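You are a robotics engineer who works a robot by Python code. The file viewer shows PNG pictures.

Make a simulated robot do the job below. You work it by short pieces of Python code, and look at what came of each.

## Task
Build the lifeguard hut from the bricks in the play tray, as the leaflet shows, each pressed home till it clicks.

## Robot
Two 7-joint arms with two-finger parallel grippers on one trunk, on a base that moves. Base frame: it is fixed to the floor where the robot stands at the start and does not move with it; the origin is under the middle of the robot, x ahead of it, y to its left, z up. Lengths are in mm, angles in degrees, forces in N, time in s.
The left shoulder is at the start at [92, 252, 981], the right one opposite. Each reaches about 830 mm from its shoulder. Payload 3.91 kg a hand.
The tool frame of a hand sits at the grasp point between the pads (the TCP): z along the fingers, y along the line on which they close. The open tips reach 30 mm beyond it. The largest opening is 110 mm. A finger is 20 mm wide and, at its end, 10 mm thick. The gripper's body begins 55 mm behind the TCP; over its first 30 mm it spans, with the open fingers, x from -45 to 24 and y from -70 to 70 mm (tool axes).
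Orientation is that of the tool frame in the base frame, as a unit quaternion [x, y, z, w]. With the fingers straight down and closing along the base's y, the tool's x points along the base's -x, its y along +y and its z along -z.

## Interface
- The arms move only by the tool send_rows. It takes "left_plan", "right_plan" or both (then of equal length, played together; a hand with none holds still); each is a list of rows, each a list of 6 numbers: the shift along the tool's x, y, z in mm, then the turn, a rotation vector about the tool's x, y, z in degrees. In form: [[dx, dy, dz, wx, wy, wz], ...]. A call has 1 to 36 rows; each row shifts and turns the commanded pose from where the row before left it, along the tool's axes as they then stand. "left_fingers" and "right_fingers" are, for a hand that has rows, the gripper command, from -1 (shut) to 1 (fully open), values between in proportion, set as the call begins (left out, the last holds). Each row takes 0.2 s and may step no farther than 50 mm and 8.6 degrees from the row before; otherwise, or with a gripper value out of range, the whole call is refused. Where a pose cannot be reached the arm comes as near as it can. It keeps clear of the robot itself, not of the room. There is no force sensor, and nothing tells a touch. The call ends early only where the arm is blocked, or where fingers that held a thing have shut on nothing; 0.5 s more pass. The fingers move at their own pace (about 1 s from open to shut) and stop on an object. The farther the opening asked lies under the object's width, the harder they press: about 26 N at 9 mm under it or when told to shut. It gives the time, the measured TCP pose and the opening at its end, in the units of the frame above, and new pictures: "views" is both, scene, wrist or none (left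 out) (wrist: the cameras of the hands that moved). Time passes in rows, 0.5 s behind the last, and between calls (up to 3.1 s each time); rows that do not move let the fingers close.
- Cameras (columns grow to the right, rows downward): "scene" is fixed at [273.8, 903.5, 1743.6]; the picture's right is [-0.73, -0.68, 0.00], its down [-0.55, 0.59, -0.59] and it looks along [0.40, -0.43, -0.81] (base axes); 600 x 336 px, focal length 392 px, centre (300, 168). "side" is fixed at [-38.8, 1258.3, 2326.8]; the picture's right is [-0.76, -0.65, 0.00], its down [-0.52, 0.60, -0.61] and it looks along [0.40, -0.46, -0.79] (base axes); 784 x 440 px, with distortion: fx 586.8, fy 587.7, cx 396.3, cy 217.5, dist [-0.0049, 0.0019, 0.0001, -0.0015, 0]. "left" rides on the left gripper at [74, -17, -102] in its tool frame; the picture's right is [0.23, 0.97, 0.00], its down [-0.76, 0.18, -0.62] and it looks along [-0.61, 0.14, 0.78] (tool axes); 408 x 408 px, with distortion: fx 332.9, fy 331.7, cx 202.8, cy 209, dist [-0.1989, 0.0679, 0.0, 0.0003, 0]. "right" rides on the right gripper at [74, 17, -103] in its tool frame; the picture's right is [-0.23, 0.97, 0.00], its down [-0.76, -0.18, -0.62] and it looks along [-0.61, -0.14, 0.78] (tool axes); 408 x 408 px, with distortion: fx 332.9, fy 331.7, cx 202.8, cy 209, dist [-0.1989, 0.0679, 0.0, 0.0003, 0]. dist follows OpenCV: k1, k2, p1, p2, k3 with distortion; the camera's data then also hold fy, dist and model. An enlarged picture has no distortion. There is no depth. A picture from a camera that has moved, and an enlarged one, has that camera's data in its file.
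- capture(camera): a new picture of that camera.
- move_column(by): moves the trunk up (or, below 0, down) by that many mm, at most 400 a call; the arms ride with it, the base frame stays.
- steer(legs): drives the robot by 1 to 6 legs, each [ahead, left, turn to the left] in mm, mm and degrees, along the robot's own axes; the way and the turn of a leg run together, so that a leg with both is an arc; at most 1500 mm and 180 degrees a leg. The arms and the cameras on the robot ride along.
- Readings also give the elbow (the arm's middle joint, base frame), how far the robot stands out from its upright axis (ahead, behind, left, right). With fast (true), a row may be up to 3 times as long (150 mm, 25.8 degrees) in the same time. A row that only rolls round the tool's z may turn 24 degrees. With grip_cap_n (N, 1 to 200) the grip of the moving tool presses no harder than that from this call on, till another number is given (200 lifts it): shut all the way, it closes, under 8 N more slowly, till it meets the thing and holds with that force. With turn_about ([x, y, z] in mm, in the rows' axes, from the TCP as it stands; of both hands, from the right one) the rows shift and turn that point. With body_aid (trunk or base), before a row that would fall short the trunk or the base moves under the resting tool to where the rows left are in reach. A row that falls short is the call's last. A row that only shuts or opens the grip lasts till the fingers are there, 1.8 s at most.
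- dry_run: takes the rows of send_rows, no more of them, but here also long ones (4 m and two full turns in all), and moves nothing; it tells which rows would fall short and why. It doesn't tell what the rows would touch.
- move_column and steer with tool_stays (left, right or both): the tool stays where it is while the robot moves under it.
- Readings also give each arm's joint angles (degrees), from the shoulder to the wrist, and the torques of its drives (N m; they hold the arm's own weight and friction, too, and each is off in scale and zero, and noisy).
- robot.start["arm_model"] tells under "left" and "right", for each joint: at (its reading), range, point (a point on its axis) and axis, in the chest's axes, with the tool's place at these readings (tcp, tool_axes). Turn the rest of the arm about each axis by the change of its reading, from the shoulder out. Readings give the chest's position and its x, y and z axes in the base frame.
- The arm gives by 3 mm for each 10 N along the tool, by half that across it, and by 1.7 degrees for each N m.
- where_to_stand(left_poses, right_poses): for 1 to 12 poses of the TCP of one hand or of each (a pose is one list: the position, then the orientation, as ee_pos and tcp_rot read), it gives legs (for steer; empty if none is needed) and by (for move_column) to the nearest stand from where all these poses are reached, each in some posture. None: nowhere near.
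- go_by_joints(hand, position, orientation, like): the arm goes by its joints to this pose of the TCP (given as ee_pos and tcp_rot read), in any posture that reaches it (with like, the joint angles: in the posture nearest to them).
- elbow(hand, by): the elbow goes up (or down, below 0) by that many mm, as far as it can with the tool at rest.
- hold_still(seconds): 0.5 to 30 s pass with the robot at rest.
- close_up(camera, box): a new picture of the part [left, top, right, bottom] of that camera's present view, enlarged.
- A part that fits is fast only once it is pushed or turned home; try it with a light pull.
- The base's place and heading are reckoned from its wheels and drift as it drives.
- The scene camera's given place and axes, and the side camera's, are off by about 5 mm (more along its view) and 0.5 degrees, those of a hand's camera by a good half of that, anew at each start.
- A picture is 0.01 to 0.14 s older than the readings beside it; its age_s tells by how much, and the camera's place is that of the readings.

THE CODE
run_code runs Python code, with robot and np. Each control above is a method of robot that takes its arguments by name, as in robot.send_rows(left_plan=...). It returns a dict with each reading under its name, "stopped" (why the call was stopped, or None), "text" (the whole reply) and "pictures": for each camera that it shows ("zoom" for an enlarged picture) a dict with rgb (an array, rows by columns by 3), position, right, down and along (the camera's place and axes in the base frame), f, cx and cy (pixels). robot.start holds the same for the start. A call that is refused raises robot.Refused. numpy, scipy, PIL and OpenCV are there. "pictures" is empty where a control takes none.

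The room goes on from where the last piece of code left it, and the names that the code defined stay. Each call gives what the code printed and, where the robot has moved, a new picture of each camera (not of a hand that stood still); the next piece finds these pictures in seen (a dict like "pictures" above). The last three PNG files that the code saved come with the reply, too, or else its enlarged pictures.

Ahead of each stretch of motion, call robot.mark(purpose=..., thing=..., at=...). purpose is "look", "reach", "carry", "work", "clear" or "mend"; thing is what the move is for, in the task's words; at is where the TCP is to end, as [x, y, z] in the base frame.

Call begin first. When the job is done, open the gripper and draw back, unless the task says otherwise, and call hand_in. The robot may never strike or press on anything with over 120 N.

Request:
begin()

```text
The code runs in /workdir/runs/start0.
clock: 0.0
left_ee_pos: [395.3, 349.0, 1040.2]
left_tcp_rot: [0.0, 1.0, 0.001, -0.001]
left_finger_gap: 110.1
left_joint angles: [26.8, 122.0, 38.1, 113.0, 129.5, -98.3, 39.8]
left_joint torques: [7.34, 10.62, 6.38, -4.73, 0.06, -0.06, -0.05]
left_elbow: [150.7, 524.9, 1168.2]
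right_ee_pos: [497.9, -35.2, 1121.4]
right_tcp_rot: [0.0, 1.0, 0.001, 0.001]
right_finger_gap: 110.0
right_joint angles: [160.2, 9.1, -79.9, 67.1, -63.0, 115.2, -112.8]
right_joint torques: [14.01, 2.53, 9.61, -2.74, -0.03, 0.05, 0.05]
right_elbow: [365.6, -276.3, 1167.0]
trunk travel left (down, up): [-240.0, 274.0]
robot x, y, heading: [-3.6, 0.1, 0.0]
stands out: [546.0, 322.0, 605.0, 348.0]
chest position: [76.6, -0.4, 992.9]
chest axes: [[0.8012, 0.0, -0.5984], [0.0, 1.0, 0.0], [0.5984, 0.0, 0.8012]]
at 0 s; pictures: scene, right, left, side
```

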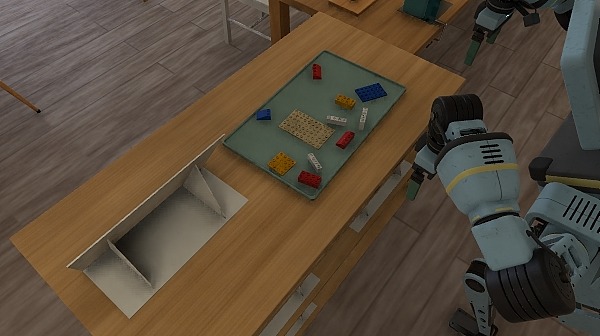

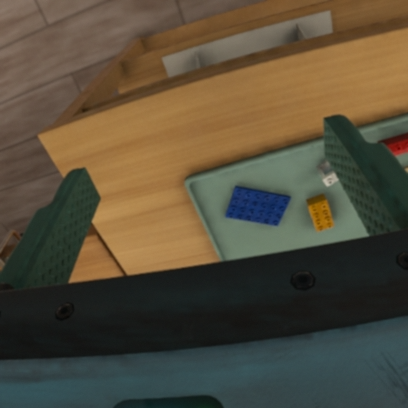

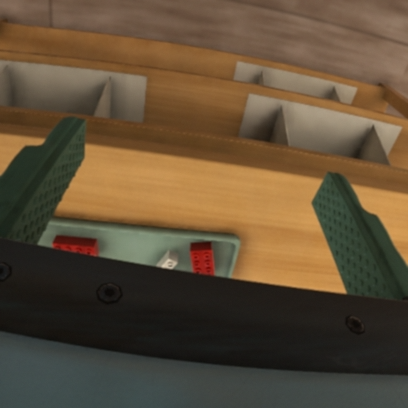

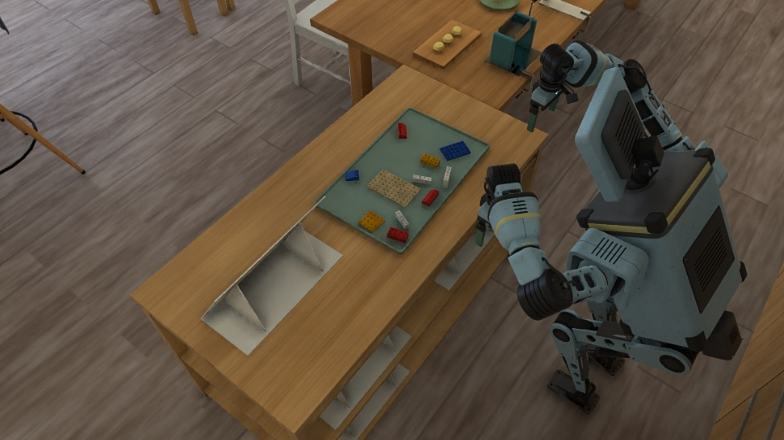

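```python
from PIL import Image
import cv2, json
print(robot.start.keys())
print(robot.start['text'])
print(robot.start['arm_model'])
for k,v in robot.start['pictures'].items():
    print(k,{a:b for a,b in v.items() if a!='rgb'})
z1=robot.close_up(camera='scene',box=[215,40,415,210])
z2=robot.close_up(camera='scene',box=[50,120,260,330])
z3=robot.close_up(camera='side',box=[190,180,360,360])
for z in (z1,z2,z3):
    print({a:b for a,b in z['pictures']['zoom'].items() if a!='rgb'}, z['pictures']['zoom']['rgb'].shape)
```

```text
dict_keys(['stopped', 'text', 'clock', 'left_ee_pos', 'left_tcp_rot', 'left_finger_gap', 'left_joint angles', 'left_joint torques', 'left_elbow', 'right_ee_pos', 'right_tcp_rot', 'right_finger_gap', 'right_joint angles', 'right_joint torques', 'right_elbow', 'trunk travel left (down, up)', 'robot x, y, heading', 'stands out', 'chest position', 'chest axes', 'pictures', 'arm_model'])
clock: 0.0
left_ee_pos: [395.3, 349.0, 1040.2]
left_tcp_rot: [0.0, 1.0, 0.001, -0.001]
left_finger_gap: 110.1
left_joint angles: [26.8, 122.0, 38.1, 113.0, 129.5, -98.3, 39.8]
left_joint torques: [7.34, 10.62, 6.38, -4.73, 0.06, -0.06, -0.05]
left_elbow: [150.7, 524.9, 1168.2]
right_ee_pos: [497.9, -35.2, 1121.4]
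right_tcp_rot: [0.0, 1.0, 0.001, 0.001]
right_finger_gap: 110.0
right_joint angles: [160.2, 9.1, -79.9, 67.1, -63.0, 115.2, -112.8]
right_joint torques: [14.01, 2.53, 9.61, -2.74, -0.03, 0.05, 0.05]
right_elbow: [365.6, -276.3, 1167.0]
trunk travel left (down, up): [-240.0, 274.0]
robot x, y, heading: [-3.6, 0.1, 0.0]
stands out: [546.0, 322.0, 605.0, 348.0]
chest position: [76.6, -0.4, 992.9]
chest axes: [[0.8012, 0.0, -0.5984], [0.0, 1.0, 0.0], [0.5984, 0.0, 0.8012]]
{'left': {'at': [26.78, 122.04, 38.12, 113.0, 129.45, -98.33, 39.82], 'range': [[-66.0, 170.0], [-23.0, 147.0], [-147.0, 147.0], [2.0, 144.0], [-164.0, 164.0], [-115.0, 115.0], [-172.0, 172.0]], 'point': [[20.0, 182.0, 0.0], [20.0, 252.0, 0.0], [-3.9, 336.6, 47.3], [-45.6, 524.3, 182.3], [4.7, 481.7, 261.1], [113.9, 349.5, 380.5], [146.8, 349.5, 336.4]], 'axis': [[0.0, -1.0, 0.0], [0.8927, 0.0, 0.4506], [0.2391, -0.8477, -0.4736], [0.8516, 0.4173, -0.3171], [-0.5228, 0.6327, -0.5713], [-0.512, -0.7689, -0.3831], [-0.5987, -0.0004, 0.801]], 'slides': [False, False, False, False, False, False, False], 'tcp': [227.7, 349.6, 228.3], 'tool_axes': [[-0.801, -0.0012, -0.5987], [-0.0012, 1.0, -0.0004], [0.5987, 0.0004, -0.801]]}, 'right': {'at': [160.19, 9.09, -79.89, 67.11, -63.05, 115.16, -112.84], 'range': [[-66.0, 170.0], [-23.0, 147.0], [-147.0, 147.0], [2.0, 144.0], [-164.0, 164.0], [-115.0, 115.0], [-172.0, 172.0]], 'point': [[20.0, -182.0, 0.0], [20.0, -252.0, 0.0], [53.4, -267.8, 92.8], [128.0, -275.4, 315.3], [141.2, -209.1, 392.8], [146.7, -34.9, 507.9], [179.7, -34.9, 463.8]], 'axis': [[0.0, -1.0, 0.0], [0.9408, 0.0, -0.3389], [0.3346, -0.158, 0.929], [-0.9356, -0.1733, 0.3076], [0.0266, 0.8342, 0.5509], [-0.7378, 0.3882, -0.5522], [0.5991, -0.0001, -0.8007]], 'slides': [False, False, False, False, False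, False, False], 'tcp': [260.6, -34.9, 355.7], 'tool_axes': [[-0.8007, 0.0, -0.5991], [0.0, 1.0, -0.0001], [0.5991, -0.0001, -0.8007]]}}
scene {'position': array([ 273.8,  903.5, 1743.6]), 'right': array([-0.7343, -0.6788,  0.    ]), 'down': array([-0.5477,  0.5925, -0.5907]), 'along': array([ 0.401 , -0.4338, -0.8069]), 'f': 391.5, 'cx': 300.0, 'cy': 168.0, 'age_s': 0.103}
right {'position': array([ 422.6,  -18.2, 1225.4]), 'right': array([ 2.279e-01,  9.737e-01, -2.000e-04]), 'down': array([ 0.7604, -0.1779,  0.6246]), 'along': array([ 0.6082, -0.1425, -0.781 ]), 'f': 332.9, 'cx': 202.8, 'cy': 209.0, 'fy': 331.7, 'dist': array([-0.1989,  0.0679,  0.    ,  0.0003,  0.    ]), 'model': 'radial', 'age_s': 0.117}
left {'position': array([ 320.3,  333.6, 1143. ]), 'right': array([-0.2293,  0.9734,  0.0011]), 'down': array([0.761 , 0.1786, 0.6236]), 'along': array([ 0.6069,  0.1439, -0.7817]), 'f': 332.9, 'cx': 202.8, 'cy': 209.0, 'fy': 331.7, 'dist': array([-0.1989,  0.0679,  0.    ,  0.0003,  0.    ]), 'model': 'radial', 'age_s': 0.106}
side {'position': array([ -38.8, 1258.3, 2326.8]), 'right': array([-0.7567, -0.6538,  0.    ]), 'down': array([-0.5172,  0.5986, -0.6117]), 'along': array([ 0.3999, -0.4629, -0.7911]), 'f': 586.8, 'cx': 396.3, 'cy': 217.5, 'fy': 587.7, 'dist': array([-0.0049,  0.0019,  0.0001, -0.0015,  0.    ]), 'model': 'radial', 'age_s': 0.12}
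{'position': array([ 273.8,  903.5, 1743.6]), 'right': array([-0.7343, -0.6788,  0.    ]), 'down': array([-0.5477,  0.5925, -0.5907]), 'along': array([ 0.401 , -0.4338, -0.8069]), 'f': 773.8, 'cx': 270.4, 'cy': 253.0, 'age_s': 0.103} (336, 600, 3)
{'position': array([ 273.8,  903.5, 1743.6]), 'right': array([-0.7343, -0.6788,  0.    ]), 'down': array([-0.5477,  0.5925, -0.5907]), 'along': array([ 0.401 , -0.4338, -0.8069]), 'f': 626.4, 'cx': 480.0, 'cy': 76.8, 'age_s': 0.103} (336, 600, 3)
{'position': array([ -38.8, 1258.3, 2326.8]), 'right': array([-0.7567, -0.6538,  0.    ]), 'down': array([-0.5172,  0.5986, -0.6117]), 'along': array([ 0.3999, -0.4629, -0.7911]), 'f': 1447.7, 'cx': 690.9, 'cy': 92.3, 'age_s': 0.12} (443, 784, 3)
at 0 s; pictures: 002_zoom.png, 003_zoom.png, 004_zoom.png
```

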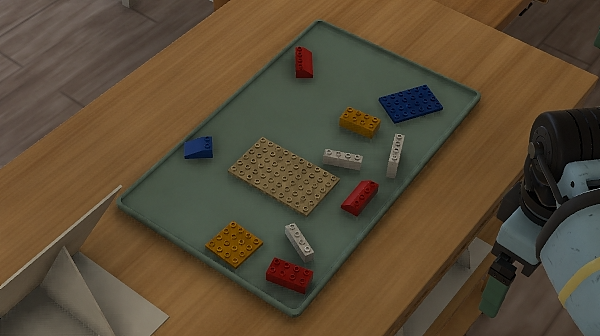

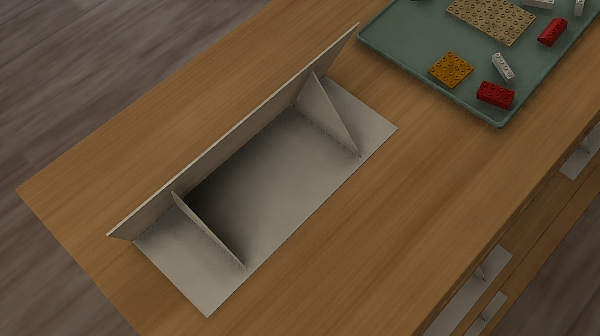

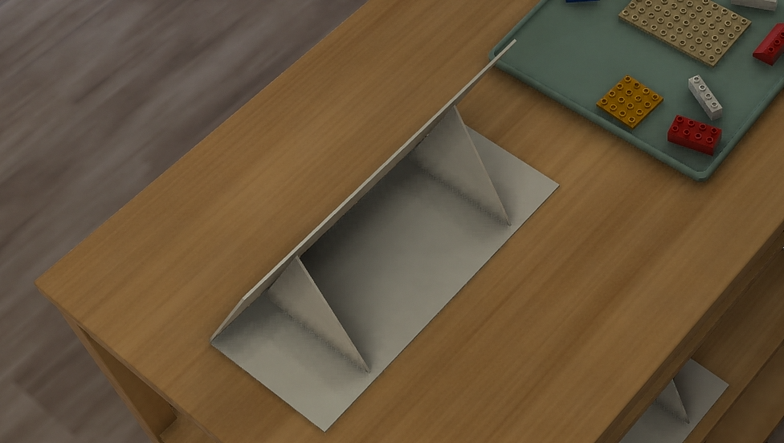

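```python
from scipy.spatial.transform import Rotation as Rot
def ray(c,u,v):
    fx=c['f']; fy=c.get('fy',fx)
    if c.get('dist') is not None:
        K=np.array([[fx,0,c['cx']],[0,fy,c['cy']],[0,0,1.]])
        p=cv2.undistortPointsIter(np.array([[[u,v]]],float),K,np.array(c['dist'],float),None,None,(3,50,1e-10))[0,0]
        x,y=p
    else:
        x=(u-c['cx'])/fx; y=(v-c['cy'])/fy
    d=x*np.array(c['right'])+y*np.array(c['down'])+np.array(c['along'])
    return np.array(c['position'],float), d/np.linalg.norm(d)
def onz(c,u,v,z):
    o,d=ray(c,u,v); return o+d*(z-o[2])/d[2]
def tri(obs):
    A=np.zeros((3,3));b=np.zeros(3)
    rs=[ray(*o) for o in obs]
    for o,d in rs:
        M=np.eye(3)-np.outer(d,d);A+=M;b+=M@o
    p=np.linalg.solve(A,b)
    return p,[round(float(np.linalg.norm(np.cross(p-o,d))),1) for o,d in rs]
def proj(c,P):
    P=np.atleast_2d(np.array(P,float))-np.array(c['position'])
    x=P@c['right'];y=P@c['down'];z=P@c['along']
    x=x/z;y=y/z
    if c.get('dist') is not None:
        k1,k2,p1,p2,k3=c['dist'];r2=x*x+y*y
        s=1+k1*r2+k2*r2*r2+k3*r2**3
        x,y=x*s+2*p1*x*y+p2*(r2+2*x*x), y*s+p1*(r2+2*y*y)+2*p2*x*y
    return np.stack([c['cx']+c['f']*x,c['cy']+c.get('fy',c['f'])*y],1)
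np.set_printoptions(precision=1,suppress=True)
Z1,Z2,Z3=[z['pictures']['zoom'] for z in (z1,z2,z3)]
print('table corner',tri([(Z2,16,190),(Z3,37,283)]))
print('base c1',tri([(Z2,207,317),(Z3,325,431)]))
print('base c2',tri([(Z2,398,128),(Z3,559,185)]))
print('base c3',tri([(Z2,133,242),(Z3,211,343)]))
print('top 1',tri([(Z2,107,234),(Z3,243,299)]))
print('top 2',tri([(Z2,358,23),(Z3,515,41)]))
print('gusset top',tri([(Z2,173,191),(Z3,297,257)]))
print('gusset foot',tri([(Z2,246,270),(Z3,369,372)]))
S=robot.start['pictures']['scene'];D=robot.start['pictures']['side']
print('tbl',tri([(S,465,80),(D,547,133)]),tri([(S,320,11),(D,404,65)]))
za=robot.close_up(camera='side',box=[310,100,500,260])['pictures']['zoom']
```

```text
table corner (array([1183.3, 1095.7,  753.7]), [5.6, 5.6])
base c1 (array([766. , 990. , 737.9]), [4.6, 4.6])
base c2 (array([816.3, 545.3, 707.7]), [4.8, 4.8])
base c3 (array([ 954.6, 1006.1,  747.5]), [4.7, 4.7])
top 1 (array([ 803. ,  995.1, 1014.8]), [4.5, 4.5])
top 2 (array([ 798.8,  592.3, 1067.9]), [3.8, 3.8])
gusset top (array([838.4, 910.7, 954.8]), [4.6, 4.6])
gusset foot (array([782.1, 906. , 741.6]), [4.1, 4.1])
tbl (array([ 587.2, -345.2,  756. ]), [1.1, 1.1]) (array([1188.6, -207.1,  847.9]), [1.8, 1.8])
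at 0 s; pictures: 005_zoom.png
```

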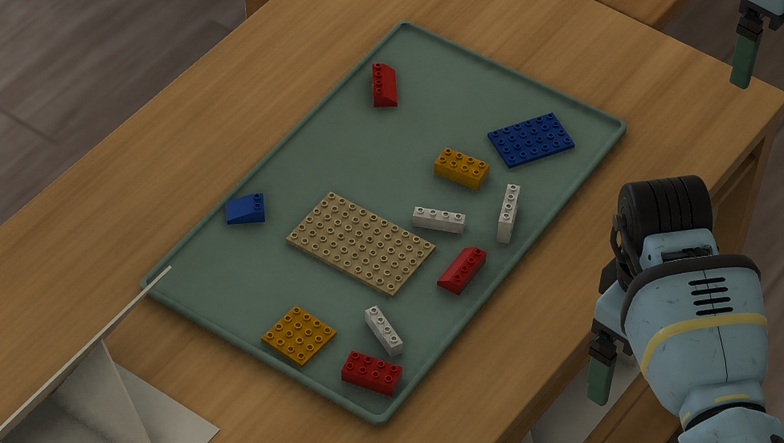

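```python
R0=robot.start['pictures']['right'];L0=robot.start['pictures']['left']
zr=robot.close_up(camera='right',box=[170,100,408,270])['pictures']['zoom']
zl=robot.close_up(camera='left',box=[30,180,260,300])['pictures']['zoom']
print('tbl corner',tri([(S,465,80),(D,547,133),(R0,38,135)]))
print('tray corner',tri([(za,627,126),(Z1,481,95),(R0,185,179)]))
print('tray corner',tri([(za,381,425),(Z1,295,315),(L0,240,236)]))
```

```text
tbl corner (array([ 574.4, -311.8,  783.9]), [5.0, 2.9, 5.3])
tray corner (array([ 696.7, -110.6,  797.8]), [3.5, 7.7, 4.3])
tray corner (array([633.6, 458.5, 796.5]), [3.8, 10.8, 7.1])
at 0 s; pictures: 006_zoom.png, 007_zoom.png
```

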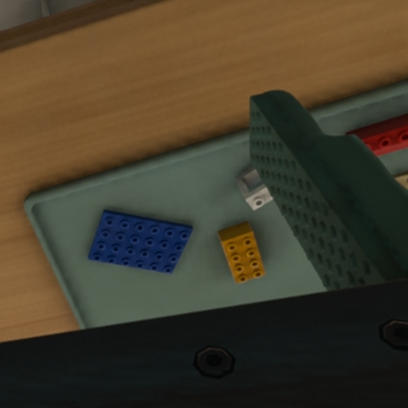

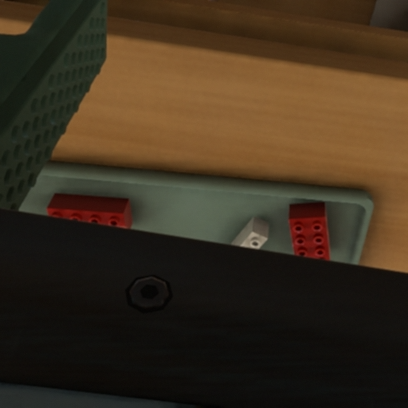

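```python
for n,(u,v) in dict(c1=(325,431),c2=(559,185),c3=(211,343),tblcorner=(37,283),g1=(369,372),g2=(510,224)).items(): print(n,onz(Z3,u,v,785))
for n,(u,v) in dict(c1=(207,317),c2=(398,128),c3=(133,242),tblcorner=(16,190),g1=(246,270),g2=(360,157)).items(): print(n,onz(Z2,u,v,785))
for n,(u,v) in dict(t1=(547,133),t2=(404,65),t3=(131,295),t4=(295,434)).items(): print(n,onz(D,u,v,785))
for n,(u,v) in dict(tr1=(627,126),tr2=(381,425),tr3=(140,285),tr4=(404,21),b1=(331,192),b2=(436,245),b3=(393,294),b4=(286,239)).items(): print(n,onz(za,u,v,795))
def topview(c,x0,x1,y0,y1,z,s=2):
    xs=np.arange(x1,x0,-1/s);ys=np.arange(y1,y0,-1/s)
    X,Y=np.meshgrid(xs,ys,indexing='ij')
    uv=proj(c,np.stack([X.ravel(),Y.ravel(),np.full(X.size,z)],1)).astype(np.float32)
    return cv2.remap(c['rgb'],uv[:,0].reshape(X.shape),uv[:,1].reshape(X.shape),cv2.INTER_CUBIC)
Image.fromarray(topview(za,600,1100,-150,550,800,1.5)).save('top.png')
zb=robot.close_up(camera='side',box=[300,200,520,440])['pictures']['zoom']
Image.fromarray(zb['rgb']).save('zb.png')
zc=robot.close_up(camera='scene',box=[55,210,165,320])['pictures']['zoom']
Image.fromarray(zc['rgb']).save('zc.png')
```

```text
c1 [737.1 998.2 785. ]
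c2 [770.3 580.5 785. ]
c3 [ 925.7 1013.4  785. ]
tblcorner [1152.6 1101.3  785. ]
g1 [755.1 916.  785. ]
g2 [775.9 663.3 785. ]
c1 [747.8 986.3 785. ]
c2 [780.9 571.1 785. ]
c3 [ 934.3 1001.6  785. ]
tblcorner [1161.4 1088.3  785. ]
g1 [764.6 905.9 785. ]
g2 [786. 656. 785.]
t1 [ 574.6 -314.7  785. ]
t2 [1239.3 -270.4  785. ]
t3 [1152.3 1101.3  785. ]
t4 [ 476.6 1061.7  785. ]
tr1 [ 694.2 -111.8  795. ]
tr2 [630.6 460.2 795. ]
tr3 [985.1 495.5 795. ]
tr4 [1047.3  -76.3  795. ]
b1 [910.9 230.1 795. ]
b2 [753.8 211.4 795. ]
b3 [743.8 305.5 795. ]
b4 [900.9 325.5 795. ]
at 0 s; pictures: top.png, zb.png, zc.png
```

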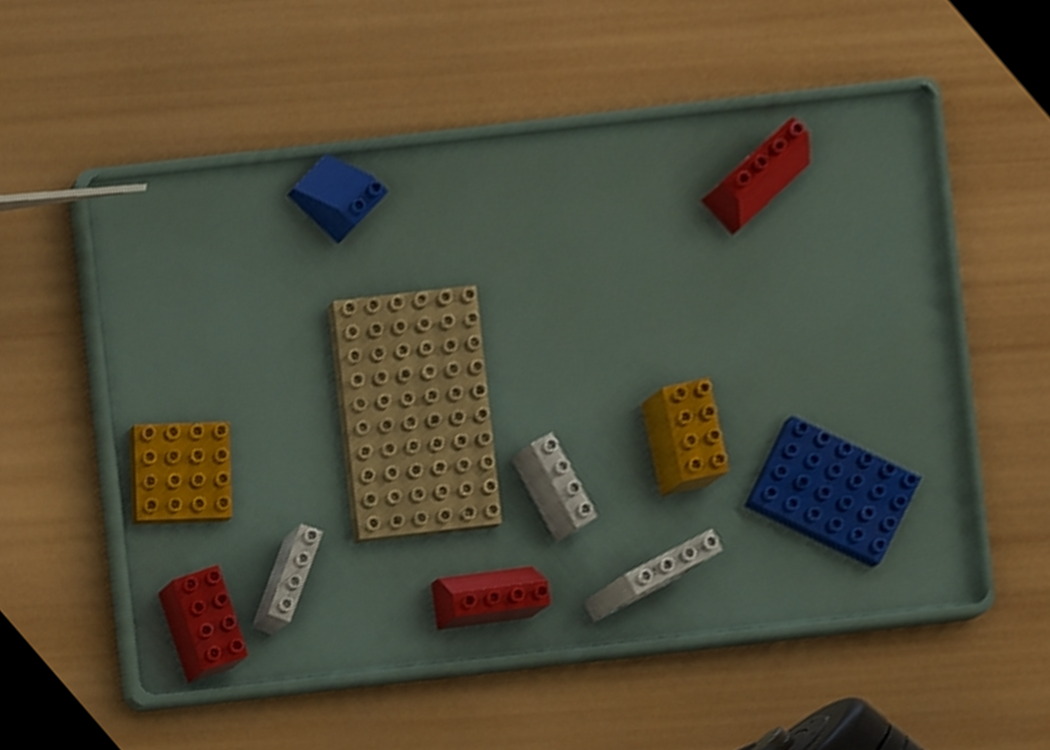

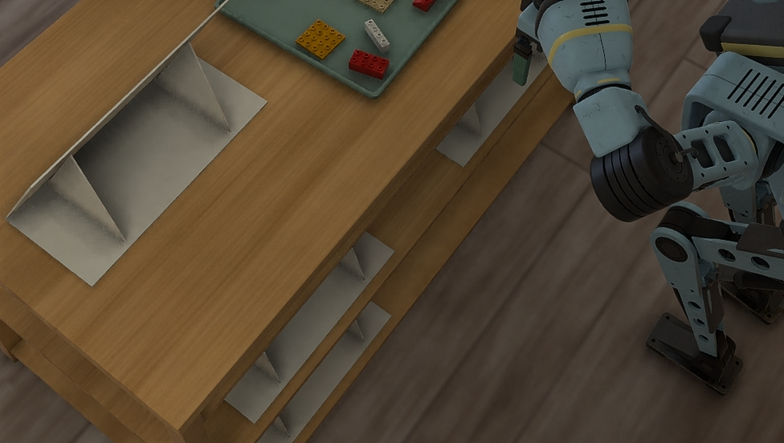

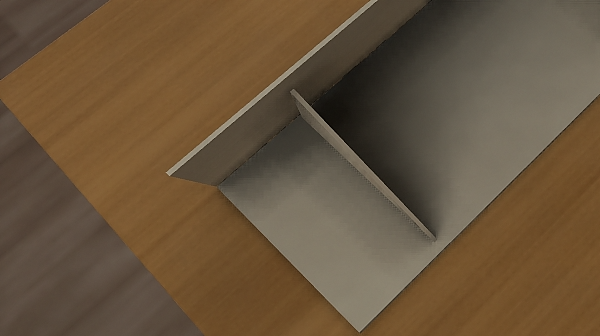

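```python
zd=robot.close_up(camera='side',box=[470,30,784,440])['pictures']['zoom']
ze=robot.close_up(camera='side',box=[520,290,720,430])['pictures']['zoom']
print(robot.where_to_stand(left_poses=[[828,268,830,0,1,0,0],[700,420,830,0,1,0,0],[970,325,830,0,1,0,0]],right_poses=[[828,268,830,0,1,0,0],[985,45,830,0,1,0,0],[700,120,830,0,1,0,0]])['text'])
print(robot.where_to_stand(right_poses=[[828,268,830,0,1,0,0],[985,45,830,0,1,0,0],[700,120,830,0,1,0,0],[700,420,830,0,1,0,0]])['text'])
print([m for m in dir(robot) if not m.startswith('_')])
```

```text
legs: None
by: None
legs: [[225.0, 0.0, 0.0], [0.0, 0.0, 60.0]]
by: 0.0
['Refused', 'start']
at 0 s; pictures: scene, side, 010_zoom.png, 011_zoom.png
```

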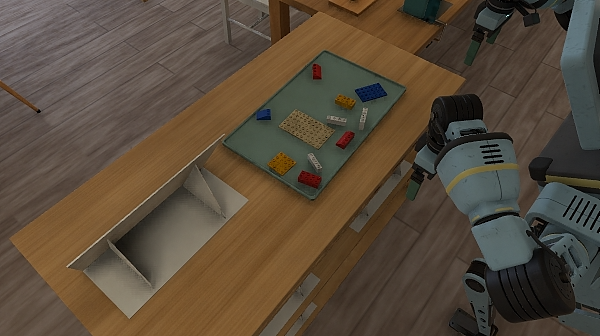

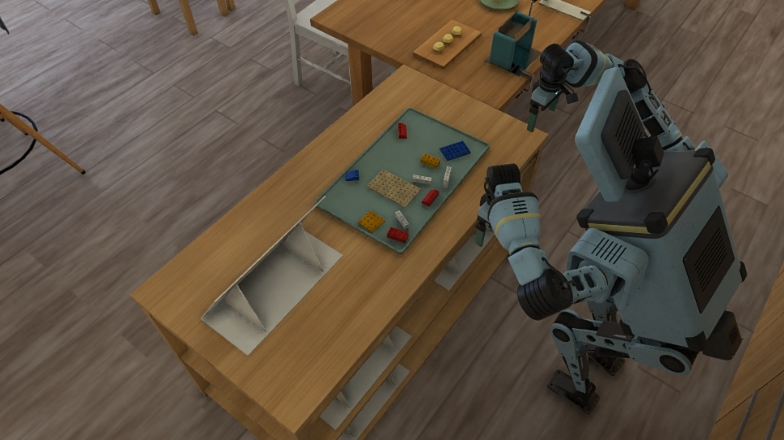

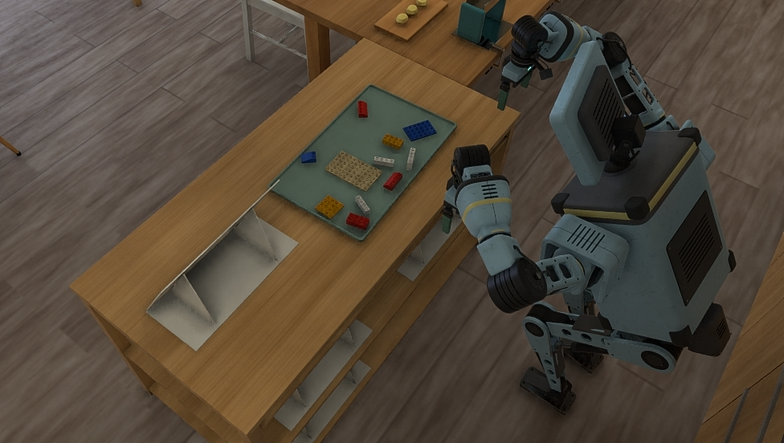

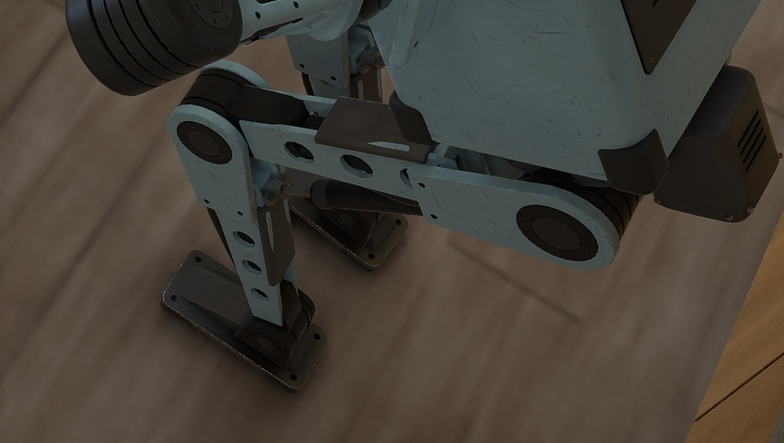

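```python
for p in [(160,303),(192,250),(298,392),(328,330)]: print('foot',onz(ze,*p,10))
def ony(c,u,v,y):
    o,d=ray(c,u,v); return o+d*(y-o[1])/d[1]
print('knee',ony(ze,205,140,190),ony(ze,168,125,190),'hip',ony(ze,557,232,190))
AM=robot.start['arm_model']
def fk(hand,q,chest_p,chest_R,full=False):
    m=AM[hand];R=np.eye(3);t=np.zeros(3);pts=[];axs=[]
    for i in range(7):
        a=np.array(m['axis'][i]);a=a/np.linalg.norm(a);p=np.array(m['point'][i])
        pts.append(R@p+t);axs.append(R@a)
        Ri=Rot.from_rotvec(a*np.radians(q[i]-m['at'][i])).as_matrix();ti=p-Ri@p
        t=R@ti+t;R=R@Ri
    P=R@np.array(m['tcp'])+t;T=R@np.array(m['tool_axes']).T
    if full: return chest_R@P+chest_p,chest_R@T,np.array(pts)@chest_R.T+chest_p,np.array(axs)@chest_R.T
    return chest_R@P+chest_p,chest_R@T
cp=np.array(robot.start['chest position']);cR=np.array(robot.start['chest axes']).T
for h in('left','right'):
    P,T,pts,axs=fk(h,AM[h]['at'],cp,cR,True);print(P,T,pts)
print(robot.where_to_stand(left_poses=[[828,268,830,0,1,0,0],[700,420,830,0,1,0,0]],right_poses=[[828,268,830,0,1,0,0],[700,120,830,0,1,0,0]])['text'])
print(robot.where_to_stand(left_poses=[[828,268,830,0,1,0,0],[985,45,830,0,1,0,0],[700,120,830,0,1,0,0],[700,420,830,0,1,0,0]])['text'])
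print(robot.where_to_stand(left_poses=[[1000,790,1163,1,0,0,0]])['text'])
print(robot.where_to_stand(left_poses=[[1050,500,1050,0.7071,0.7071,0,0]])['text'])
print(robot.where_to_stand(left_poses=[[1050,500,1050,-0.7071,0.7071,0,0]])['text'])
```

```text
foot [ 96.9 157.4  10. ]
foot [103.6  67.7  10. ]
foot [-95.9 143.4  10. ]
foot [-85.1  47.4  10. ]
knee [130.6 190.  479.4] [173.  190.  460.4] hip [-185.9  190.   707.7]
[ 395.6  349.2 1039.6] [[-1. -0.  0.]
 [-0.  1.  0.]
 [-0.  0. -1.]] [[  92.6  181.6  980.9]
 [  92.6  251.6  980.9]
 [ 101.8  336.2 1033.1]
 [ 149.2  523.9 1166.2]
 [ 236.6  481.3 1199.3]
 [ 395.5  349.1 1229.6]
 [ 395.5  349.1 1174.6]]
[ 498.2  -35.3 1121.9] [[-1. -0.  0.]
 [ 0.  1. -0.]
 [-0. -0. -1.]] [[  92.6 -182.4  980.9]
 [  92.6 -252.4  980.9]
 [ 174.9 -268.2 1035.3]
 [ 367.8 -275.8 1168.9]
 [ 424.8 -209.5 1223.1]
 [ 498.1  -35.3 1312. ]
 [ 498.1  -35.3 1257. ]]
legs: [[225.0, 225.0, 0.0]]
by: -100.0
legs: [[225.0, -75.0, 0.0], [0.0, 0.0, -30.0]]
by: 0.0
legs: None
by: None
legs: [[225.0, 375.0, 0.0], [0.0, 0.0, -60.0]]
by: 200.0
legs: [[225.0, 375.0, 0.0], [0.0, 0.0, -60.0]]
by: 200.0
at 0 s; pictures: scene, side
```

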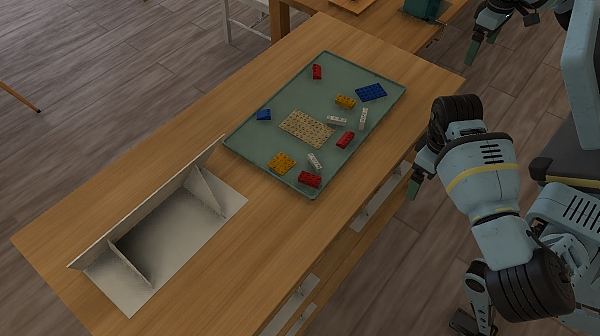

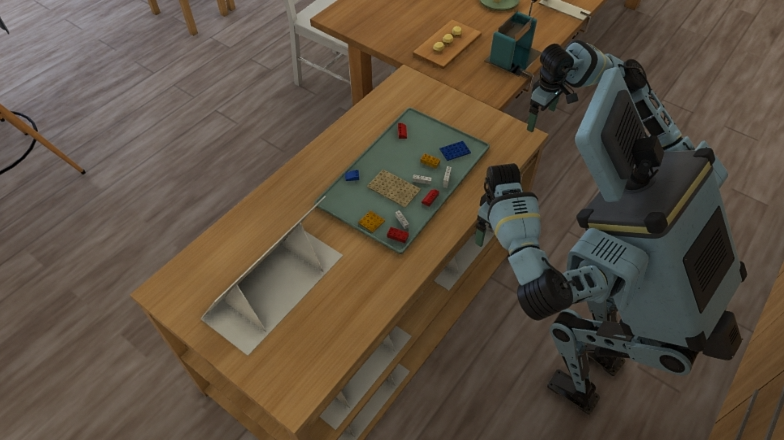

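```python
def onplane(c,u,v,p,n):
    o,d=ray(c,u,v); return o+d*((np.array(p)-o)@n)/(d@n)
for c,c1,c2,c3,t1,t2 in [(Z3,(325,431),(559,185),(211,343),(243,299),(515,41)),(Z2,(207,317),(398,128),(133,242),(107,234),(358,23))]:
    a,b,cc=[onz(c,*p,785) for p in (c1,c2,c3)]
    n=(a-b)/np.linalg.norm(a-b)
    print(onplane(c,*t1,a,n),onplane(c,*t2,b,n))
from scipy.optimize import minimize,least_squares
def chest_at(x,y,h):
    Rz=Rot.from_euler('z',h,degrees=True).as_matrix()
    return Rz@(cp-np.array([-3.6,0.1,0]))+np.array([x,y,0]),Rz@cR
B00=np.array([963,590,788.]);B10=np.array([930,1008,788.]);B01=np.array([820,578,1050.])
bp=np.array([B00+(B10-B00)*a+(B01-B00)*b for a in np.linspace(0,1,5) for b in np.linspace(0,1,4)])
bn=np.cross(B10-B00,B01-B00);bn/=np.linalg.norm(bn);print(bn*100)
mask=np.zeros((1208,1208),np.uint8);mask[400:808,400:808]=1
for poly in [[(0,236),(200,270),(408,296),(408,408),(0,408)],[(0,175),(20,148),(65,118),(87,120),(83,160),(35,245),(0,245)],[(312,203),(328,172),(345,178),(408,260),(408,298),(347,292)]]:
    cv2.fillPoly(mask,[np.array(poly)+400],0)
from scipy import ndimage as ndi
sdf=ndi.distance_transform_edt(mask)-ndi.distance_transform_edt(1-mask)
def toolcam(hand):
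    c=robot.start['pictures'][hand];P=np.array(robot.start[hand+'_ee_pos']);T=Rot.from_quat(robot.start[hand+'_tcp_rot']).as_matrix()
    return T.T@(c['position']-P), T.T@np.stack([c['right'],c['down'],c['along']],1)
TC={h:toolcam(h) for h in('left','right')}
def camat(hand,P,T):
    p,R=TC[hand];c=dict(robot.start['pictures'][hand]);M=T@R
    c.update(position=P+T@p,right=M[:,0],down=M[:,1],along=M[:,2]);return c
def segd(p,a,b):
    t=np.clip(((p-a)@(b-a))/((b-a)@(b-a)),0,1);return np.linalg.norm(p-(a+t[:,None]*(b-a)),axis=1)
def lookcost(q,ch,verbose=False):
    P,T,pts,_=fk('left',q,*ch,True);c=camat('left',P,T)
    d=c['position']-bp;dist=np.linalg.norm(d,axis=1);co=(d@bn)/dist
    front=(-d@c['along'])/dist
    if front.min()<0.3: return 1e3*(2-front.min())
    uv=proj(c,bp);s=ndi.map_coordinates(sdf,[uv[:,1]+400,uv[:,0]+400],order=1,mode='nearest')
    cl=min(segd(bp,pts[1],pts[3]).min(),segd(bp,pts[3],pts[5]).min(),segd(bp,pts[5],P).min())
    if verbose: print('P',P,'quat',np.round(Rot.from_matrix(T).as_quat(),3).tolist(),'z',T[:,2]*100,'x',T[:,0]*100,'cam',c['position'],'obl',np.degrees(np.arccos([co.min(),co.max()])),'smin',s.min(),'cl',cl,'elbow',pts[3],'q',q)
    return -10*co.min()+0.002*np.sum(np.minimum(s-3,0)**2)+0.001*min(cl-150,0)**2
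bnds=[(a+12,b-12) for a,b in AM['left']['range']];bnds[3]=(22,130)
def ik(hand,P,T,ch,q0,w=0.02):
    rg=np.array(AM[hand]['range'])
    def f(q):
        p,t=fk(hand,q,*ch);return np.r_[p-P,300*Rot.from_matrix(t@T.T).as_rotvec(),w*(q-q0)]
    r=least_squares(f,np.clip(q0,rg[:,0]+1.1,rg[:,1]-1.1),bounds=(rg[:,0]+1,rg[:,1]-1));return r.x,np.linalg.norm(r.fun[:6])
def down(yaw): return Rot.from_euler('z',yaw,degrees=True).as_matrix()@np.diag([-1,1,-1.])
for st in [(290,230,4),(285,330,4)]:
  ch=chest_at(*st)
  for yaw in (130,):
    q0,e=ik('left',np.array([900,450,1100.]),down(yaw),ch,np.array([120,40,0,30,90,-60,0.]))
    r=minimize(lookcost,q0,args=(ch,),bounds=bnds,method='SLSQP',options=dict(eps=0.05,maxiter=300));print(st,e,r.fun);lookcost(r.x,ch,True)
```

```text
[ 781.7 1001.7 1040.1] [ 811.6  583.8 1044.3]
[ 772.4  988.2 1064. ] [ 825.2  574.7 1038.2]
[87.4  6.9 48. ]
(290, 230, 4) 0.025761449400959775 -2.3842979979858137
P [ 978.9  465.8 1100.2] quat [0.787, -0.448, -0.099, -0.412] z [ 21.3  73.8 -64. ] x [ 57.9 -62.4 -52.5] cam [1012.5  347.1 1135. ] obl [75.1 51.8] smin -4.98833357216226 cl 200.90588225028154 elbow [ 660.5  423.5 1130.1] q [ 158.   -11.  -135.    22.    95.2 -103.   131.1]
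(285, 330, 4) 0.04179502060464381 2.001576087086041
P [ 976.4  519.7 1099.8] quat [0.759, -0.487, -0.066, -0.426] z [ 31.4  71.2 -62.7] x [ 51.7 -68.3 -51.6] cam [ 995.1  397.6 1134.3] obl [75.1 46.9] smin -36.27952585290967 cl 172.72867880423334 elbow [ 652.1  518.8 1134.7] q [ 158.   -11.  -120.9   27.8   83.3 -103.   133.5]
at 0 s; pictures: none, as the robot has not moved
```

```python
def edge_clear(x,y,h):
    Rz=Rot.from_euler('z',h,degrees=True).as_matrix()[:2,:2]
    pts=np.array([[180,190],[180,-190],[-240,190]])@Rz.T+[x,y]
    return np.min((574.5-(pts[:,1]+313)*0.0712)-pts[:,0])
rng=np.random.default_rng(0)
res={}
for st in [(250,200,-25),(245,130,-30),(240,200,-40),(250,260,-20)]:
  ch=chest_at(*st);sh=fk('left',AM['left']['at'],*ch,True)[2][1]
  print(st,'clear',edge_clear(*st),'shoulder',sh,[int(np.linalg.norm(np.array(p)-sh[:2])) for p in [(985,45),(970,325),(775,-5),(690,410),(700,130),(700,220),(828,268)]])
  best=[]
  for q00 in ([120,40,0,30,90,-60,0.],[150,0,-120,25,95,-90,130],[120,40,0,30,-90,60,-60.],[110,20,-60,30,0,-80,100]):
    q0,e=ik('left',np.array([980,420,1100.]),down(130),ch,np.array(q00,float))
    r=minimize(lookcost,q0,args=(ch,),bounds=bnds,method='SLSQP',options=dict(eps=0.05,maxiter=150));best.append((r.fun,r.x))
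  best.sort(key=lambda a:a[0]);res[st]=best
  for b in best[:2]: print(round(b[0],2),end=' ');lookcost(b[1],ch,True)
```

```text
(250, 200, -25) clear 37.697272502107126 shoulder [443.5 387.3 980.9] [640, 530, 513, 247, 363, 306, 402]
-4.41 P [ 977.7  614.9 1154.7] quat [0.934, -0.186, -0.065, -0.298] z [ -1.1  58.1 -81.4] x [ 92.3 -30.8 -23.2] cam [1054.1  543.5 1228.9] obl [63.8 13.7] smin 1.5829426695283928 cl 192.875867072338 elbow [ 731.5  418.3 1147.6] q [ 158.    22.1   62.5   22.  -121.1 -103.   118.8]
-2.22 P [1050.4  298.8 1159.4] quat [0.745, -0.392, -0.019, -0.539] z [ 39.4  81.8 -41.8] x [ 69.2 -56.4 -45.1] cam [1071.1  174.  1180.4] obl [74.2 59. ] smin -11.567319856106504 cl 317.46646958917836 elbow [ 721.5  284.6 1135.3] q [ 158.     7.8 -135.    22.    69.6 -103.   138.8]
(245, 130, -30) clear 41.766235656405115 shoulder [454.1 299.7 980.9] [588, 516, 442, 260, 298, 258, 375]
-4.19 P [ 987.9  569.  1136.4] quat [0.91, -0.191, -0.122, -0.349] z [ -8.9  68.1 -72.7] x [ 89.7 -26.2 -35.5] cam [1071.1  489.8 1193.3] obl [65.2 20.9] smin 2.2756764614550136 cl 189.01697717081694 elbow [ 751.6  343.9 1126.5] q [ 155.    29.8   55.5   22.  -122.4  -99.2  114.9]
-3.38 P [1073.2  368.3 1153.9] quat [0.786, -0.248, -0.057, -0.563] z [ 19.   91.4 -35.9] x [ 87.  -32.6 -37. ] cam [1126.1  253.6 1175.9] obl [69.4 48.7] smin -4.777738336988705 cl 321.23218122257 elbow [ 755.4  271.9 1122.8] q [ 158.    25.9 -135.    22.    56.  -103.   144.9]
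(240, 200, -40) clear 35.83167117737065 shoulder [475.4 330.8 980.9] [584, 494, 450, 228, 301, 250, 358]
-4.51 P [ 999.7  587.1 1138.5] quat [0.919, -0.186, -0.129, -0.324] z [-11.6  64.3 -75.7] x [ 89.7 -25.9 -35.8] cam [1085.6  512.6 1197.6] obl [63.2 16.1] smin 1.8238558901581428 cl 200.49147589009453 elbow [ 773.1  366.4 1128.6] q [ 158.    37.1   48.6   24.3 -120.8 -102.6  113.7]
-1.54 P [1100.   310.  1146.3] quat [0.74, -0.374, -0.066, -0.555] z [ 31.7  87.1 -37.4] x [ 71.2 -48.  -51.4] cam [1130.5  186.  1157.8] obl [71.3 54.6] smin -17.749421852663694 cl 324.3014154885574 elbow [ 771.1  260.8 1120. ] q [ 157.9   27.8 -135.    22.  -123.9  103.   -44.9]
(250, 260, -20) clear 41.24506940952938 shoulder [426.4 463.4 980.9] [697, 560, 583, 268, 431, 366, 446]
-4.06 P [ 978.2  572.5 1150.9] quat [0.933, -0.232, -0.035, -0.274] z [  6.1  52.8 -84.7] x [ 89.  -41.3 -19.3] cam [1045.7  498.5 1230.9] obl [66.  21.7] smin 1.1204057152103561 cl 187.68277037667235 elbow [ 707.6  413.5 1154.6] q [ 157.6    3.4   80.9   30.3 -130.5 -102.7  122. ]
-1.36 P [1013.9  294.9 1152.8] quat [0.722, -0.433, 0.008, -0.539] z [ 47.8  77.2 -41.9] x [ 62.5 -63.4 -45.5] cam [1021.1  168.6 1173.5] obl [77.1 64. ] smin -13.512182278934073 cl 297.7007180669361 elbow [ 687.2  321.4 1134.2] q [ 158.    -4.  -135.    22.    76.  -103.   140.2]
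at 0 s; pictures: none, as the robot has not moved
```

```python
th=-32;d=np.array([242+3.6,130.])
al=Rot.from_euler('z',-th/2,degrees=True).as_matrix()[:2,:2]@d/np.sinc(np.radians(th/2)/np.pi)
print(al,edge_clear(242,130,th))
robot.mark(purpose='reach',thing='play tray',at=[765,215,1040])
r=robot.steer(legs=[[float(al[0]),float(al[1]),th]])
print(r['text'])
last=r
```

```text
[202.9 195.2] 42.944133133143
clock: 2.7
left_ee_pos: [760.4, 220.6, 1040.2]
left_tcp_rot: [0.268, 0.963, 0.0, 0.0]
left_finger_gap: 110.1
left_joint angles: [26.8, 122.0, 38.1, 113.0, 129.4, -98.3, 39.8]
left_joint torques: [7.43, 10.23, 6.53, -4.88, 0.07, -0.09, -0.05]
left_elbow: [642.1, 497.6, 1166.3]
right_ee_pos: [648.9, -160.9, 1122.0]
right_tcp_rot: [0.27, 0.963, 0.0, 0.0]
right_finger_gap: 110.0
right_joint angles: [160.2, 9.1, -79.9, 67.1, -63.1, 115.2, -112.8]
right_joint torques: [13.93, 2.46, 9.41, -2.49, -0.02, 0.07, 0.11]
right_elbow: [411.6, -298.4, 1169.3]
trunk travel left (down, up): [-240.0, 274.0]
robot x, y, heading: [239.9, 127.7, -31.1]
stands out: [546.0, 322.0, 605.0, 348.0]
chest position: [306.5, 88.5, 991.8]
chest axes: [[0.6846, -0.416, -0.5986], [0.5192, 0.8546, -0.0001], [0.5116, -0.3107, 0.8011]]
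at 3 s; pictures: scene, right, left, side
```

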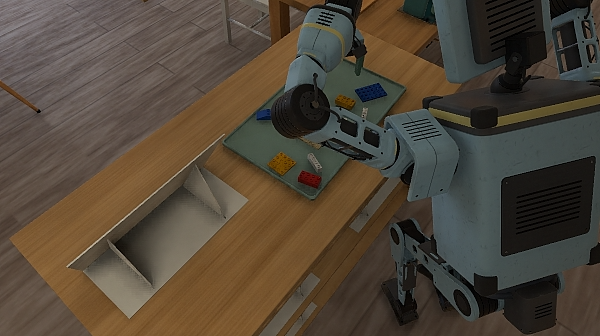

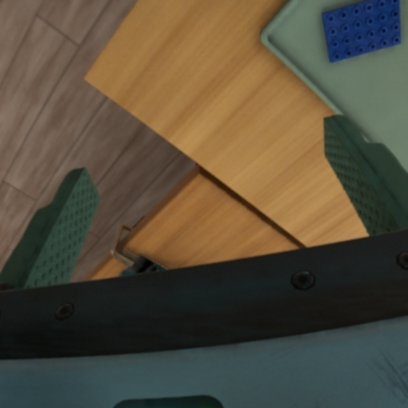

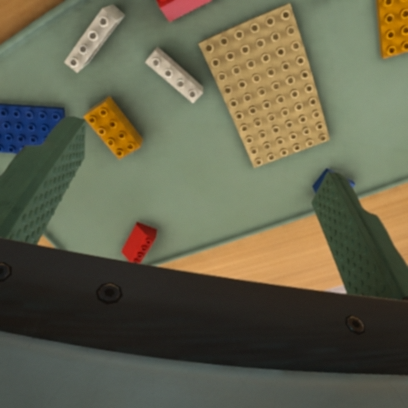

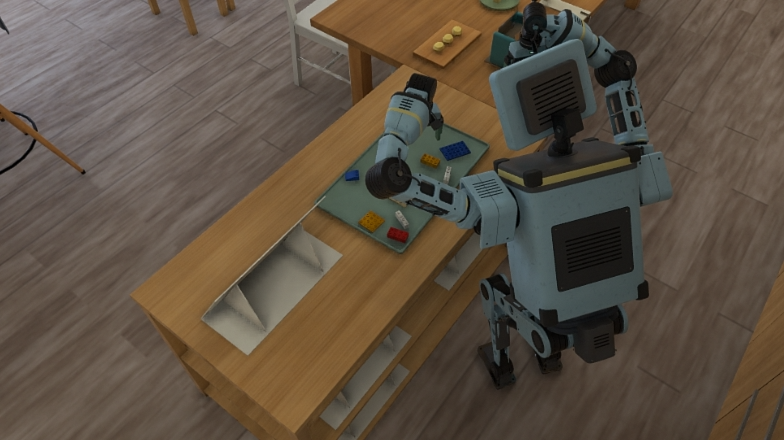

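```python
SH=[]  # stored shots
def pose(hand='left'):
    return np.array(last[hand+'_ee_pos'],float),Rot.from_quat(last[hand+'_tcp_rot']).as_matrix()
def shot(box,tag,hand='left'):
    r=robot.close_up(camera=hand,box=[float(b) for b in box]);c=r['pictures']['zoom']
    c['P'],c['T']=pose(hand);c['tag']=tag;c['box']=box;c['gap']=last[hand+'_finger_gap'];c['q']=last[hand+'_joint angles'];c['clock']=last['clock'];SH.append(c);return c
def shot_at(Pw,half,tag,hand='left'):
    c=camat(hand,*pose(hand));u,v=proj(c,Pw)[0];dist=np.linalg.norm(np.array(Pw)-c['position'])
    h=max(34,half*333/dist);u=np.clip(u,h,408-h);v=np.clip(v,h,408-h)
    return shot([round(u-h),round(v-h),round(u+h),round(v+h)],tag,hand)
def sheet(ims,name,cols=3,s=1):
    ims=[i['rgb'] if isinstance(i,dict) else i for i in ims]
    if s!=1: ims=[cv2.resize(i,None,fx=s,fy=s,interpolation=cv2.INTER_CUBIC) for i in ims]
    h=max(i.shape[0] for i in ims);w=max(i.shape[1] for i in ims);rows=-(-len(ims)//cols)
    o=np.zeros((rows*h,min(cols,len(ims))*w,3),np.uint8)
    for k,i in enumerate(ims): o[k//cols*h:k//cols*h+i.shape[0],k%cols*w:k%cols*w+i.shape[1]]=i
    Image.fromarray(o).save(name)
V1=seen['left'];V1R=seen['right']
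a=[shot([178,0,350,172],'plate'),shot([55,0,135,80],'w'),shot([138,38,210,110],'w'),shot([78,92,150,164],'y'),shot([105,205,175,275],'rs'),shot([315,0,408,93],'bp','right')]
sheet(a,'s.png')
print({k:v for k,v in a[0].items() if k!='rgb'})
def rows_from(poses,P,T):
    rows=[]
    for p,t in poses:
        rows.append([float(x) for x in np.r_[T.T@(p-P),np.degrees(Rot.from_matrix(T.T@t).as_rotvec())]]);P,T=p,t
    return rows
def yaw_tilt(T):
    z=T[:,2];ax=np.cross([0,0,-1.],z);s=np.linalg.norm(ax)
    rv=ax/s*np.arctan2(s,-z[2]) if s>1e-9 else np.zeros(3)
    T0=Rot.from_rotvec(-rv).as_matrix()@T
    return np.degrees(np.arctan2(-T0[1,0],-T0[0,0])),rv
def chest(): return np.array(last['chest position']),np.array(last['chest axes']).T
ch=chest()
r_=minimize(lookcost,res[(245,130,-30)][0][1],args=(ch,),bounds=bnds,method='SLSQP',options=dict(eps=0.05,maxiter=150));lookcost(r_.x,ch,True)
qL=r_.x;PL,TL=fk('left',qL,*ch)
P,T=pose();y0,rv0=yaw_tilt(T);y1,rv1=yaw_tilt(TL);print(y0,y1,np.degrees(rv1))
for yy in (y1,y1-360):
    n=25
    ps=[(P+(PL-P)*s,Rot.from_rotvec(rv1*s).as_matrix()@down(y0+(yy-y0)*s)) for s in np.linspace(0,1,n+1)[1:]]
    print(yy,robot.dry_run(left_plan=rows_from(ps,P,T))['text'])
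```

```text
{'position': array([ 688. ,  245.2, 1142.8]), 'right': array([ 0.3,  1. , -0. ]), 'down': array([ 0.7, -0.2,  0.6]), 'along': array([ 0.6, -0.2, -0.8]), 'f': 684.0, 'cx': 61.7, 'cy': 484.4, 'age_s': 0.116, 'P': array([ 760.4,  220.6, 1040.2]), 'T': array([[-0.9,  0.5,  0. ],
       [ 0.5,  0.9,  0. ],
       [ 0. ,  0. , -1. ]]), 'tag': 'plate', 'box': [178, 0, 350, 172], 'gap': 110.1, 'q': [26.8, 122.0, 38.1, 113.0, 129.4, -98.3, 39.8], 'clock': 2.7}
P [ 982.   572.6 1151.3] quat [0.915, -0.179, -0.089, -0.35] z [ -3.8  67.3 -73.9] x [ 92.  -26.6 -28.9] cam [1061.   494.  1214.6] obl [65.3 20.8] smin 1.721791518271516 cl 191.11101997306014 elbow [ 742.5  344.5 1135.9] q [ 158.    31.2   54.4   22.  -121.7  -97.7  116. ]
-31.103449794268062 157.80760818866491 [42.3  2.4  0. ]
157.80760818866491 every row is in reach
-202.19239181133509 left hand would fall short: row 22, 23, 24, 25 (row 22: joint 6, 7 at its end (1 is at the shoulder); short by 17.0 mm and 7.0 degrees; another posture of the arm reaches the last pose; with body_aid the robot looks for a place from which the rows are in reach)
at 3 s; pictures: scene, side, s.png
```

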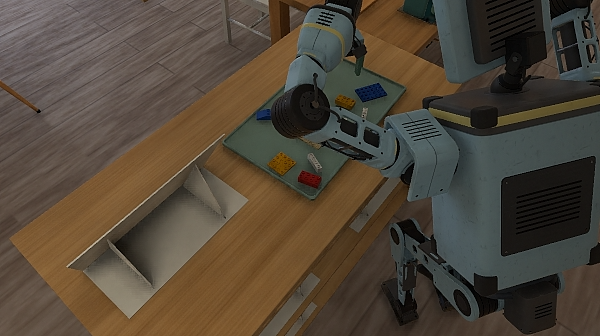

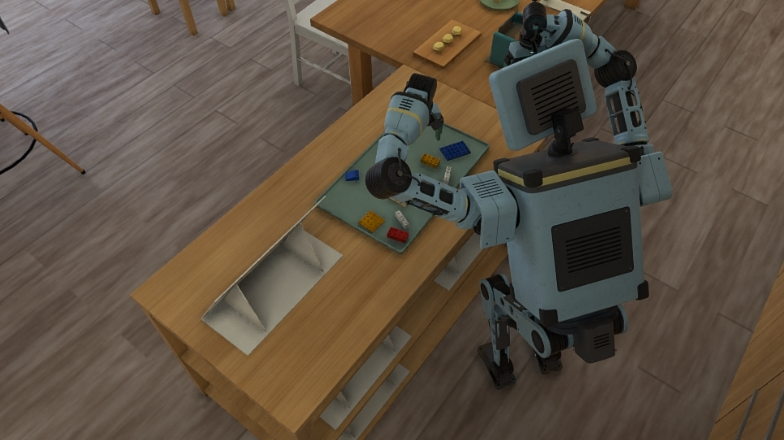

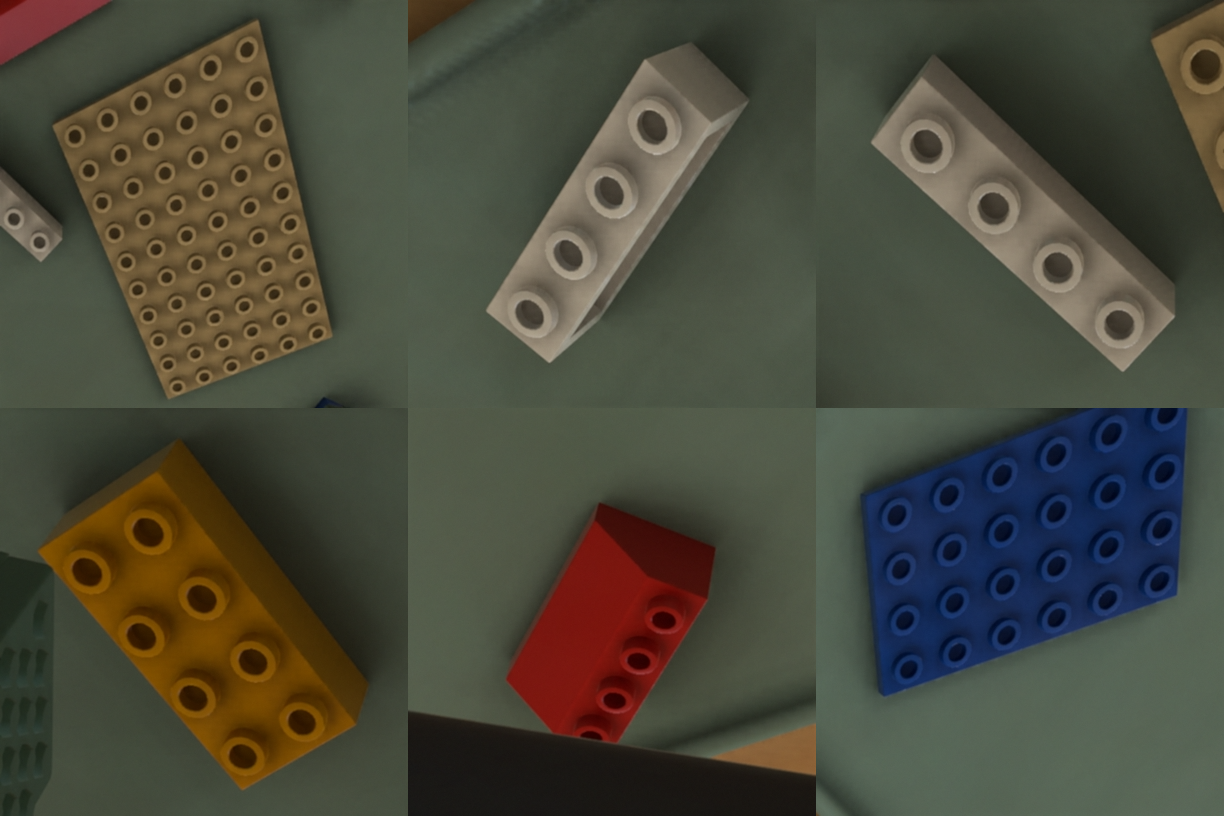

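```python
def path(wps,P=None,T=None,hand='left',step=40,rstep=8.2,ease=True):
    """wps: list of (pos, yaw, tilt rotvec deg or None); yaw is continuous (unwrapped)"""
    if P is None: P,T=pose(hand)
    y0,rv0=yaw_tilt(T); y0+=360*round((YAW[hand]-y0)/360)
    K=[np.r_[P,y0,np.degrees(rv0)]]+[np.r_[w[0],w[1],(w[2] if len(w)>2 else np.zeros(3))] for w in wps]
    out=[]
    for a,b in zip(K[:-1],K[1:]):
        n=max(1,int(np.ceil(max(np.linalg.norm(b[:3]-a[:3])/step,np.linalg.norm(b[3:]-a[3:])/rstep))))
        for s in np.linspace(0,1,n+1)[1:]:
            k=a+(b-a)*s;out.append((k[:3],Rot.from_rotvec(np.radians(k[4:])).as_matrix()@down(k[3])))
    return out
YAW={'left':-31.,'right':-31.}
n=25;Pm=np.array([930,360,1150.])
ps=[((1-s)**2*P+2*s*(1-s)*Pm+s*s*PL,Rot.from_rotvec(rv1*s).as_matrix()@down(y0+(y1-y0)*s)) for s in np.linspace(0,1,n+1)[1:]]
rows=rows_from(ps,P,T)
t=robot.dry_run(left_plan=rows)['text'];print(t)
if t.startswith('every'):
    robot.mark(purpose='look',thing='leaflet',at=PL.tolist())
    last=robot.send_rows(left_plan=rows);print(last['text']);YAW['left']=y1
```

```text
every row is in reach
clock: 8.4
left_ee_pos: [984.0, 572.9, 1151.5]
left_tcp_rot: [0.914, -0.18, -0.089, -0.352]
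left_finger_gap: 110.1
left_joint angles: [0.9, 139.8, -1.7, 23.9, 104.5, -100.5, 138.3]
left_joint torques: [11.5, 13.2, 0.7, -5.89, -0.72, 0.24, 0.04]
left_elbow: [712.5, 388.9, 1169.6]
right_ee_pos: [649.2, -161.0, 1121.9]
right_tcp_rot: [0.27, 0.963, 0.0, 0.0]
right_finger_gap: 110.0
right_joint angles: [160.3, 9.1, -79.9, 67.0, -63.0, 115.2, -112.9]
right_joint torques: [13.94, 2.15, 9.52, -2.49, 0.04, 0.01, 0.06]
right_elbow: [411.6, -298.4, 1169.3]
left joints allow a turn about the tool's z of: [310.0, -30.0]
trunk travel left (down, up): [-240.0, 274.0]
robot x, y, heading: [240.2, 127.8, -31.1]
stands out: [546.0, 322.0, 836.0, 348.0]
chest position: [307.0, 88.4, 991.3]
chest axes: [[0.6842, -0.4159, -0.599], [0.5194, 0.8545, -0.0001], [0.512, -0.3111, 0.8007]]
at 8 s; pictures: scene, left, side
```

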